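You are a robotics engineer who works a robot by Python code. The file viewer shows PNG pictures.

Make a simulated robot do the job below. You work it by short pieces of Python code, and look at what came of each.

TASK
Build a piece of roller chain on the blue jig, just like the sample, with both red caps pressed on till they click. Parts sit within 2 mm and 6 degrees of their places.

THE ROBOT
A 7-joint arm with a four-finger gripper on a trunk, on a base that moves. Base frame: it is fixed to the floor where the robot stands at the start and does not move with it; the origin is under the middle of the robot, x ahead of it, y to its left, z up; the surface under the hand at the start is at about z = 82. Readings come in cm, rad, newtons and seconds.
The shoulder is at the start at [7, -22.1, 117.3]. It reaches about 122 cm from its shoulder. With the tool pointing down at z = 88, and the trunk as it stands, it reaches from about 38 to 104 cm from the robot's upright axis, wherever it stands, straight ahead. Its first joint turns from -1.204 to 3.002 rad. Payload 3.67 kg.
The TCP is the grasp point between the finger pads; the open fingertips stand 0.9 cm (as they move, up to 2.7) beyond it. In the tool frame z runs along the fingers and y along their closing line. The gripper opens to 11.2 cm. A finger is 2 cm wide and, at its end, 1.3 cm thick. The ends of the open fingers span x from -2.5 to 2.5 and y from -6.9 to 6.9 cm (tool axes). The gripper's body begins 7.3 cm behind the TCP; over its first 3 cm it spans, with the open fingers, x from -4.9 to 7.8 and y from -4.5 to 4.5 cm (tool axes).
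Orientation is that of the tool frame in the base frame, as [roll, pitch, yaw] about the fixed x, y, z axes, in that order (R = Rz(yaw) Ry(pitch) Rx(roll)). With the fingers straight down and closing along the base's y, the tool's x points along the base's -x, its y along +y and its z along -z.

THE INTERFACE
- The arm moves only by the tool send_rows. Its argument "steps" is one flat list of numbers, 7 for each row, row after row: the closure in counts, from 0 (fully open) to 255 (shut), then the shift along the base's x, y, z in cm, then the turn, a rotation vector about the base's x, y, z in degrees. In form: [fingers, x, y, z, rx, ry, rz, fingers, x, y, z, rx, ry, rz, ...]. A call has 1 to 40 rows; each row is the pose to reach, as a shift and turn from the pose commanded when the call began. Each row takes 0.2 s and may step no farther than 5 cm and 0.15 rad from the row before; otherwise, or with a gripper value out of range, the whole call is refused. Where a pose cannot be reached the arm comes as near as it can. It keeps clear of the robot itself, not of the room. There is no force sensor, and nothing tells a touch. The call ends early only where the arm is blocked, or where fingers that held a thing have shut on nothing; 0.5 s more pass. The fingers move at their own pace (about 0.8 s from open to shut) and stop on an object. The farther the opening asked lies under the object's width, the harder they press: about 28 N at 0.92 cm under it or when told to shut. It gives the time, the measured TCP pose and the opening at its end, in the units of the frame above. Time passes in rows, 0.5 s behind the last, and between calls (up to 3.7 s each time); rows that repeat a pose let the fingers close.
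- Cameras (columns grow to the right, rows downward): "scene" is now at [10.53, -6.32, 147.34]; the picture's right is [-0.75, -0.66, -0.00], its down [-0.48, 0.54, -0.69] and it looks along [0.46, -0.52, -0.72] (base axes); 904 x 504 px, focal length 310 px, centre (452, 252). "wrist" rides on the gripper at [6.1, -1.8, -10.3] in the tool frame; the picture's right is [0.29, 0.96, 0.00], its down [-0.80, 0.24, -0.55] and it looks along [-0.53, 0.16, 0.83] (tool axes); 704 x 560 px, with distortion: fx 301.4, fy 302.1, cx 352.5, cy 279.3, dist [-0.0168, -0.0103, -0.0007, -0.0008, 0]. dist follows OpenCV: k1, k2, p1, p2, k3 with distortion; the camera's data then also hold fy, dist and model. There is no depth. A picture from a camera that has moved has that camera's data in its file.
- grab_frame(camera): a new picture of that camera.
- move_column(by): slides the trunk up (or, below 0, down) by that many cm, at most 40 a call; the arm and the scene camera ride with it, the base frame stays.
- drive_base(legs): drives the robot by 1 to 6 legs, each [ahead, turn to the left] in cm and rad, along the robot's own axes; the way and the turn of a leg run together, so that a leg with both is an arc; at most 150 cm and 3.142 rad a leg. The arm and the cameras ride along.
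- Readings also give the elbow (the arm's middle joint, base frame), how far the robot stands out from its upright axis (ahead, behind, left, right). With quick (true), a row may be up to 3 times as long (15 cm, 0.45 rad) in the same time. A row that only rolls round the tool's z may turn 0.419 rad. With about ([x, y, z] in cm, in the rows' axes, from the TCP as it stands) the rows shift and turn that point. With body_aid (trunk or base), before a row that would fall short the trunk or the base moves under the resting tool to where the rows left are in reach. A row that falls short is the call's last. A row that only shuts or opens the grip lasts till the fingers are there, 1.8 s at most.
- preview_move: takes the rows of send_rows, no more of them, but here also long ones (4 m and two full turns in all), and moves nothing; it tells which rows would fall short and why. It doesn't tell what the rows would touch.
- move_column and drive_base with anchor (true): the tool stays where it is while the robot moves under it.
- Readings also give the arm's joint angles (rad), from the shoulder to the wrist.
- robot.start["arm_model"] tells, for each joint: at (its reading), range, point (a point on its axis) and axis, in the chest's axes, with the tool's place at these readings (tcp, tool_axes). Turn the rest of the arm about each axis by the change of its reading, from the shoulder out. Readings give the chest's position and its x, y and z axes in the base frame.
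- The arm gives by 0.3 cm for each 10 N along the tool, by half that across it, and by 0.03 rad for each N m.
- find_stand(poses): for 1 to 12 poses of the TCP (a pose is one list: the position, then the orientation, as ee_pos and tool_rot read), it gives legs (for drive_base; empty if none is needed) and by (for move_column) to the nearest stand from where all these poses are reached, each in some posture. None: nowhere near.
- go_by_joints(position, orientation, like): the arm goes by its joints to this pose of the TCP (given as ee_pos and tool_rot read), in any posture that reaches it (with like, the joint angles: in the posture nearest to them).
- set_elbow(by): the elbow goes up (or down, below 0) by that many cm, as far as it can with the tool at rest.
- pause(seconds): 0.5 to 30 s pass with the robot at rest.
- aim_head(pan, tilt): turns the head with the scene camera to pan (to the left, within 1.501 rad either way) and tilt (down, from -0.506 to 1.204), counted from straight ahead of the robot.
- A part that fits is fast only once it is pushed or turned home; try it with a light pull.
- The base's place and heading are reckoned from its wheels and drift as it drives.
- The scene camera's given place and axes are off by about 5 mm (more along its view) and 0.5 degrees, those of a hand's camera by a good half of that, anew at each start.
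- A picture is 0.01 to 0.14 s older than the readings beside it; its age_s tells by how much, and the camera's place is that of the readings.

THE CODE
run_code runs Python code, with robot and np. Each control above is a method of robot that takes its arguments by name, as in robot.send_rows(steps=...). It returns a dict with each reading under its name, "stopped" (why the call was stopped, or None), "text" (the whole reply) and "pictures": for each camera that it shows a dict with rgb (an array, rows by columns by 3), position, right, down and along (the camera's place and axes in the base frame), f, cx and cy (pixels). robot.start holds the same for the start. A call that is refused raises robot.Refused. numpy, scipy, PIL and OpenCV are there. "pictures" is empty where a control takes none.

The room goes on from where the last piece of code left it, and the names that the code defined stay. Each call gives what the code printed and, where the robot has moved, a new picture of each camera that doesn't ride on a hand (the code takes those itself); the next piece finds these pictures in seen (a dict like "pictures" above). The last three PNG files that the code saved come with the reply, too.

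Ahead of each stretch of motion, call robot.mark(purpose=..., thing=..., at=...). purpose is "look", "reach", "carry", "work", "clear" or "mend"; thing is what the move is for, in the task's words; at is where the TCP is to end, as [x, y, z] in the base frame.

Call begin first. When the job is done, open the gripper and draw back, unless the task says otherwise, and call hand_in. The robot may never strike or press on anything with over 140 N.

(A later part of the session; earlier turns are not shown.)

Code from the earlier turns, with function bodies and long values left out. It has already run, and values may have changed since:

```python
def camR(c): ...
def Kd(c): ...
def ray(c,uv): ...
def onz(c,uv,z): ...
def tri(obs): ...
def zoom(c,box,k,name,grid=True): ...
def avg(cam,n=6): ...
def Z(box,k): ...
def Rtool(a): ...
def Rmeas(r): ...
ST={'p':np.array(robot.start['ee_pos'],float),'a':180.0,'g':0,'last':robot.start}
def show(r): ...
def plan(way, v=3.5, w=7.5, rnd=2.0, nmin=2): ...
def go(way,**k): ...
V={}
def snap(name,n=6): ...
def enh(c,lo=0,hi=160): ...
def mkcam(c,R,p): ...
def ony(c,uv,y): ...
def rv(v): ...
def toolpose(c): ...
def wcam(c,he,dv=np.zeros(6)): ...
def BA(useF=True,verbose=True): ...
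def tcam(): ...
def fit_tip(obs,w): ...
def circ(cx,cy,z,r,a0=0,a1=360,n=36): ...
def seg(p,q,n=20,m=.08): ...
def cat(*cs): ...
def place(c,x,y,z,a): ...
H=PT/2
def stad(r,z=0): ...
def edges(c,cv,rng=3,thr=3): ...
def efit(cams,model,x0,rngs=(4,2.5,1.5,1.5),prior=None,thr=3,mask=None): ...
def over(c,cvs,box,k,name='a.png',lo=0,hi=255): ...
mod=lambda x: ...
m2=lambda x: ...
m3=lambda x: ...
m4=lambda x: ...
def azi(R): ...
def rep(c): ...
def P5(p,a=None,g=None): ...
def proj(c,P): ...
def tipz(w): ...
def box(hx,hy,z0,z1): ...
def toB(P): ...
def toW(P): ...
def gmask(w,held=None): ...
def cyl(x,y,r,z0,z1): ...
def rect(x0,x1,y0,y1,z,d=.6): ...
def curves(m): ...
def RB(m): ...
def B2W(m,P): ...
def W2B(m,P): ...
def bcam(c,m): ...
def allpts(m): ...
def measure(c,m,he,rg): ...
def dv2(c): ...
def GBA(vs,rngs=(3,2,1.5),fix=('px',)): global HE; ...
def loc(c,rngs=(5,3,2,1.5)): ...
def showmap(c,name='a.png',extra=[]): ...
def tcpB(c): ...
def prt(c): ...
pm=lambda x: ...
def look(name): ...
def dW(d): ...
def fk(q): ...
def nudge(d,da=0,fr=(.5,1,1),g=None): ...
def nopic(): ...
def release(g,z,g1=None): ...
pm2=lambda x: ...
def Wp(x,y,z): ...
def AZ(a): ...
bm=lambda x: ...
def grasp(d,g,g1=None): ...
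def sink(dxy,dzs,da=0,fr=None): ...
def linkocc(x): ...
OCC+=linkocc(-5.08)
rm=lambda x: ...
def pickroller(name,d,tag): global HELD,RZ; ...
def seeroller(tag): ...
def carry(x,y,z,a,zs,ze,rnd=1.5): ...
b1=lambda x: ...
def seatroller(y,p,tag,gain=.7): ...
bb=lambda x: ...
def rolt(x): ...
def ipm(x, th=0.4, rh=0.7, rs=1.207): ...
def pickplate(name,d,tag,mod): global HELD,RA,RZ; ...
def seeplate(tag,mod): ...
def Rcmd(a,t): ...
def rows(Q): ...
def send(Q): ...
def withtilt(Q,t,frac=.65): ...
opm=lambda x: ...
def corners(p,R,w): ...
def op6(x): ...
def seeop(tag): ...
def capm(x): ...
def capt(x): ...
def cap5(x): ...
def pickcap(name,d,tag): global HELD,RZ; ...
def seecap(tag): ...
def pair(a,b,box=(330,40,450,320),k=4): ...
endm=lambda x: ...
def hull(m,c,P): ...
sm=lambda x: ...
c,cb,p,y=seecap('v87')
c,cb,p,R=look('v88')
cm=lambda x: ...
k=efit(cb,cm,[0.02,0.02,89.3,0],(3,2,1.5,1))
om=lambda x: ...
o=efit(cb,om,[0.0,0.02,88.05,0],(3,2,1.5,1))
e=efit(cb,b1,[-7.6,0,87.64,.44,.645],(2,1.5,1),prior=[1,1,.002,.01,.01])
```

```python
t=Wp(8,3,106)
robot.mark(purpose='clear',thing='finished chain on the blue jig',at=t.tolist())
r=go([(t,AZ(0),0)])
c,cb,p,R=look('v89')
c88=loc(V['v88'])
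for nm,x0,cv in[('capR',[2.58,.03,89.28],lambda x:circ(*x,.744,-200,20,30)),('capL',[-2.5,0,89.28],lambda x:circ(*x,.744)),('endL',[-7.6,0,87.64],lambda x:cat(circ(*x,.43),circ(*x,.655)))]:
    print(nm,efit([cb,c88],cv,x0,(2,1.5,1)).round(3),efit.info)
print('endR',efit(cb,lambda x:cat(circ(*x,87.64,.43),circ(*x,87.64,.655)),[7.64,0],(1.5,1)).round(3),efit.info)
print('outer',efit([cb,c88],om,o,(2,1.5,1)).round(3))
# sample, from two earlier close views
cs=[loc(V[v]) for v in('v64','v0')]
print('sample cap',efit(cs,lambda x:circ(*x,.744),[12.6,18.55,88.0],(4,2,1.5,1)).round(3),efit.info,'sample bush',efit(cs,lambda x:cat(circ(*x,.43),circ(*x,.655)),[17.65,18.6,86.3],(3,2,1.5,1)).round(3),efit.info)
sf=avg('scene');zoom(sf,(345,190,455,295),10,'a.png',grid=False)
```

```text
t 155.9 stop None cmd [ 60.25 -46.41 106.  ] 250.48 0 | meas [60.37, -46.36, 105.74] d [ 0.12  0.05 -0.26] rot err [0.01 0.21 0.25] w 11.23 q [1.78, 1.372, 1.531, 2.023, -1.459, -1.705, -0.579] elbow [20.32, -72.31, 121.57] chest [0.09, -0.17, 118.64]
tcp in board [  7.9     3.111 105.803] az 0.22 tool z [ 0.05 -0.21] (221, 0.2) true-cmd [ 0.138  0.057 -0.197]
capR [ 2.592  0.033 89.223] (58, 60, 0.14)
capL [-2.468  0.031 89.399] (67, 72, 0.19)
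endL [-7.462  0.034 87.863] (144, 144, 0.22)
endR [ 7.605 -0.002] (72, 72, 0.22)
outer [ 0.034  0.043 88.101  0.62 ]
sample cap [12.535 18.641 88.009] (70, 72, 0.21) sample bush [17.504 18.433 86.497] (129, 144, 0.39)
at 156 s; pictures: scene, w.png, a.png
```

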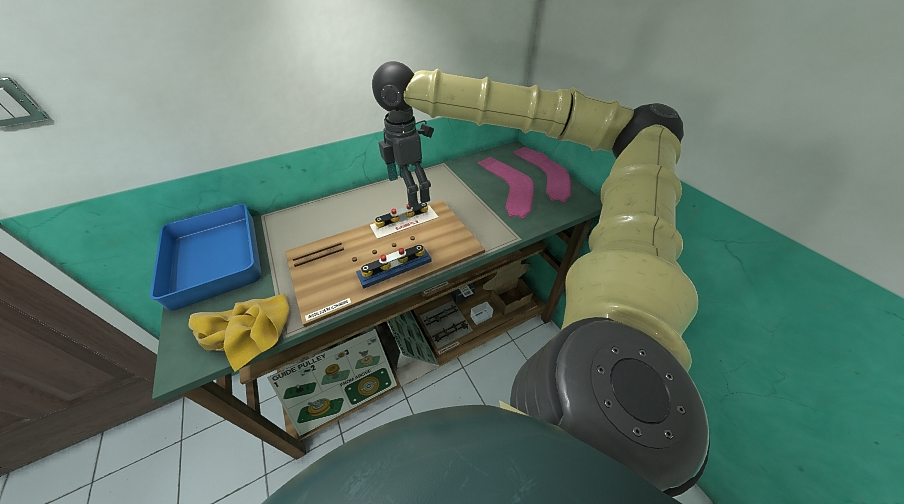

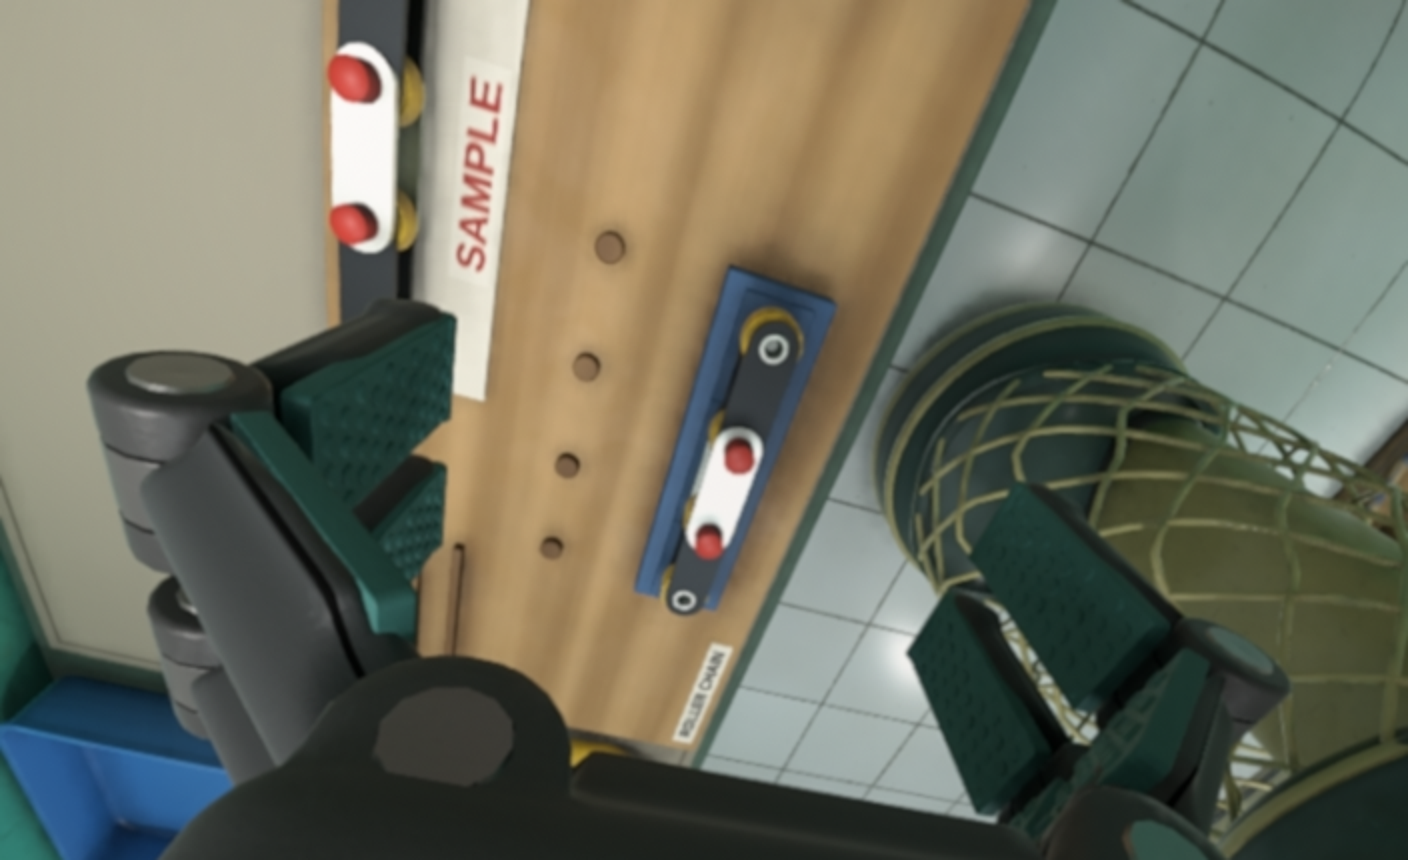

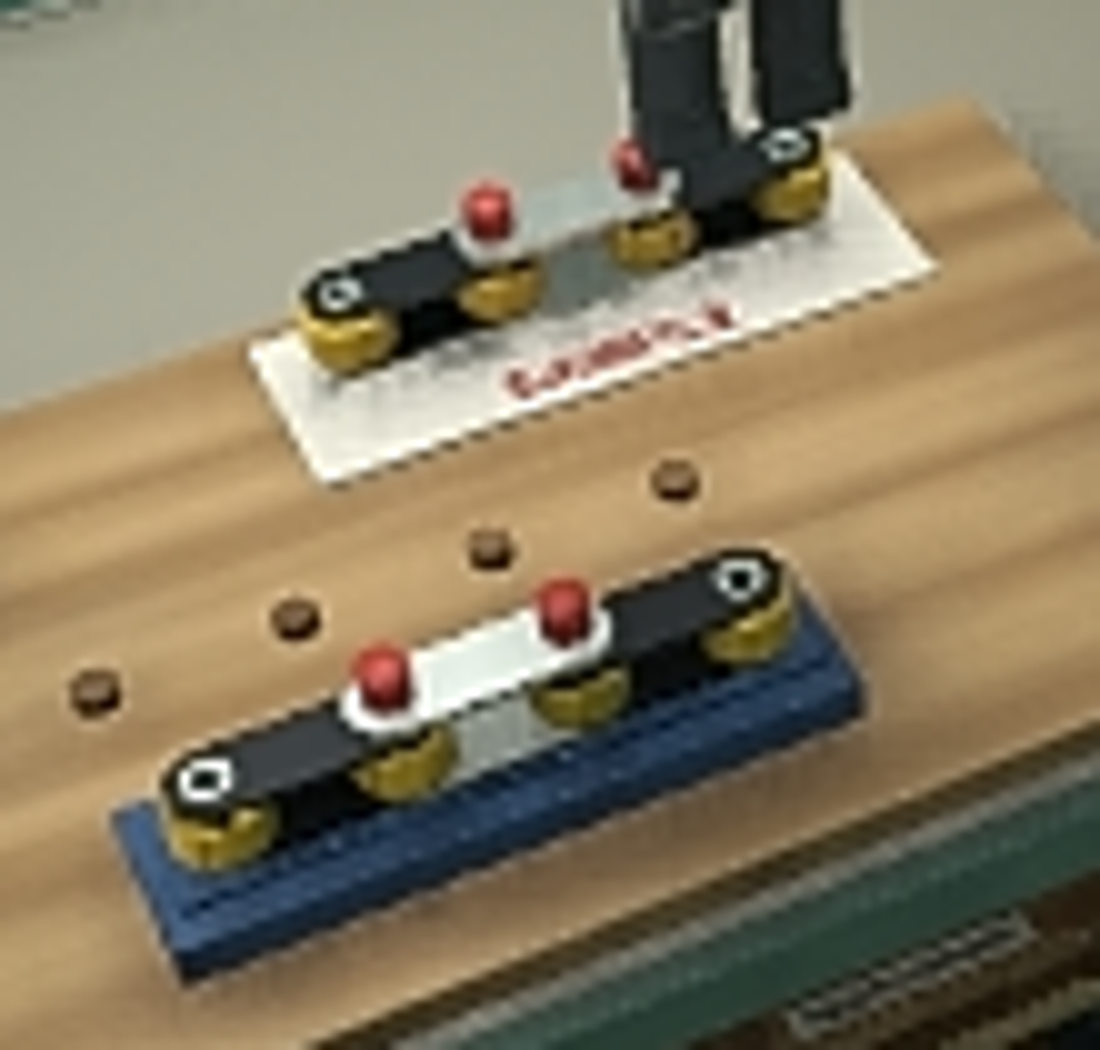

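Request:
hand_in()

```text
Handed in.
```

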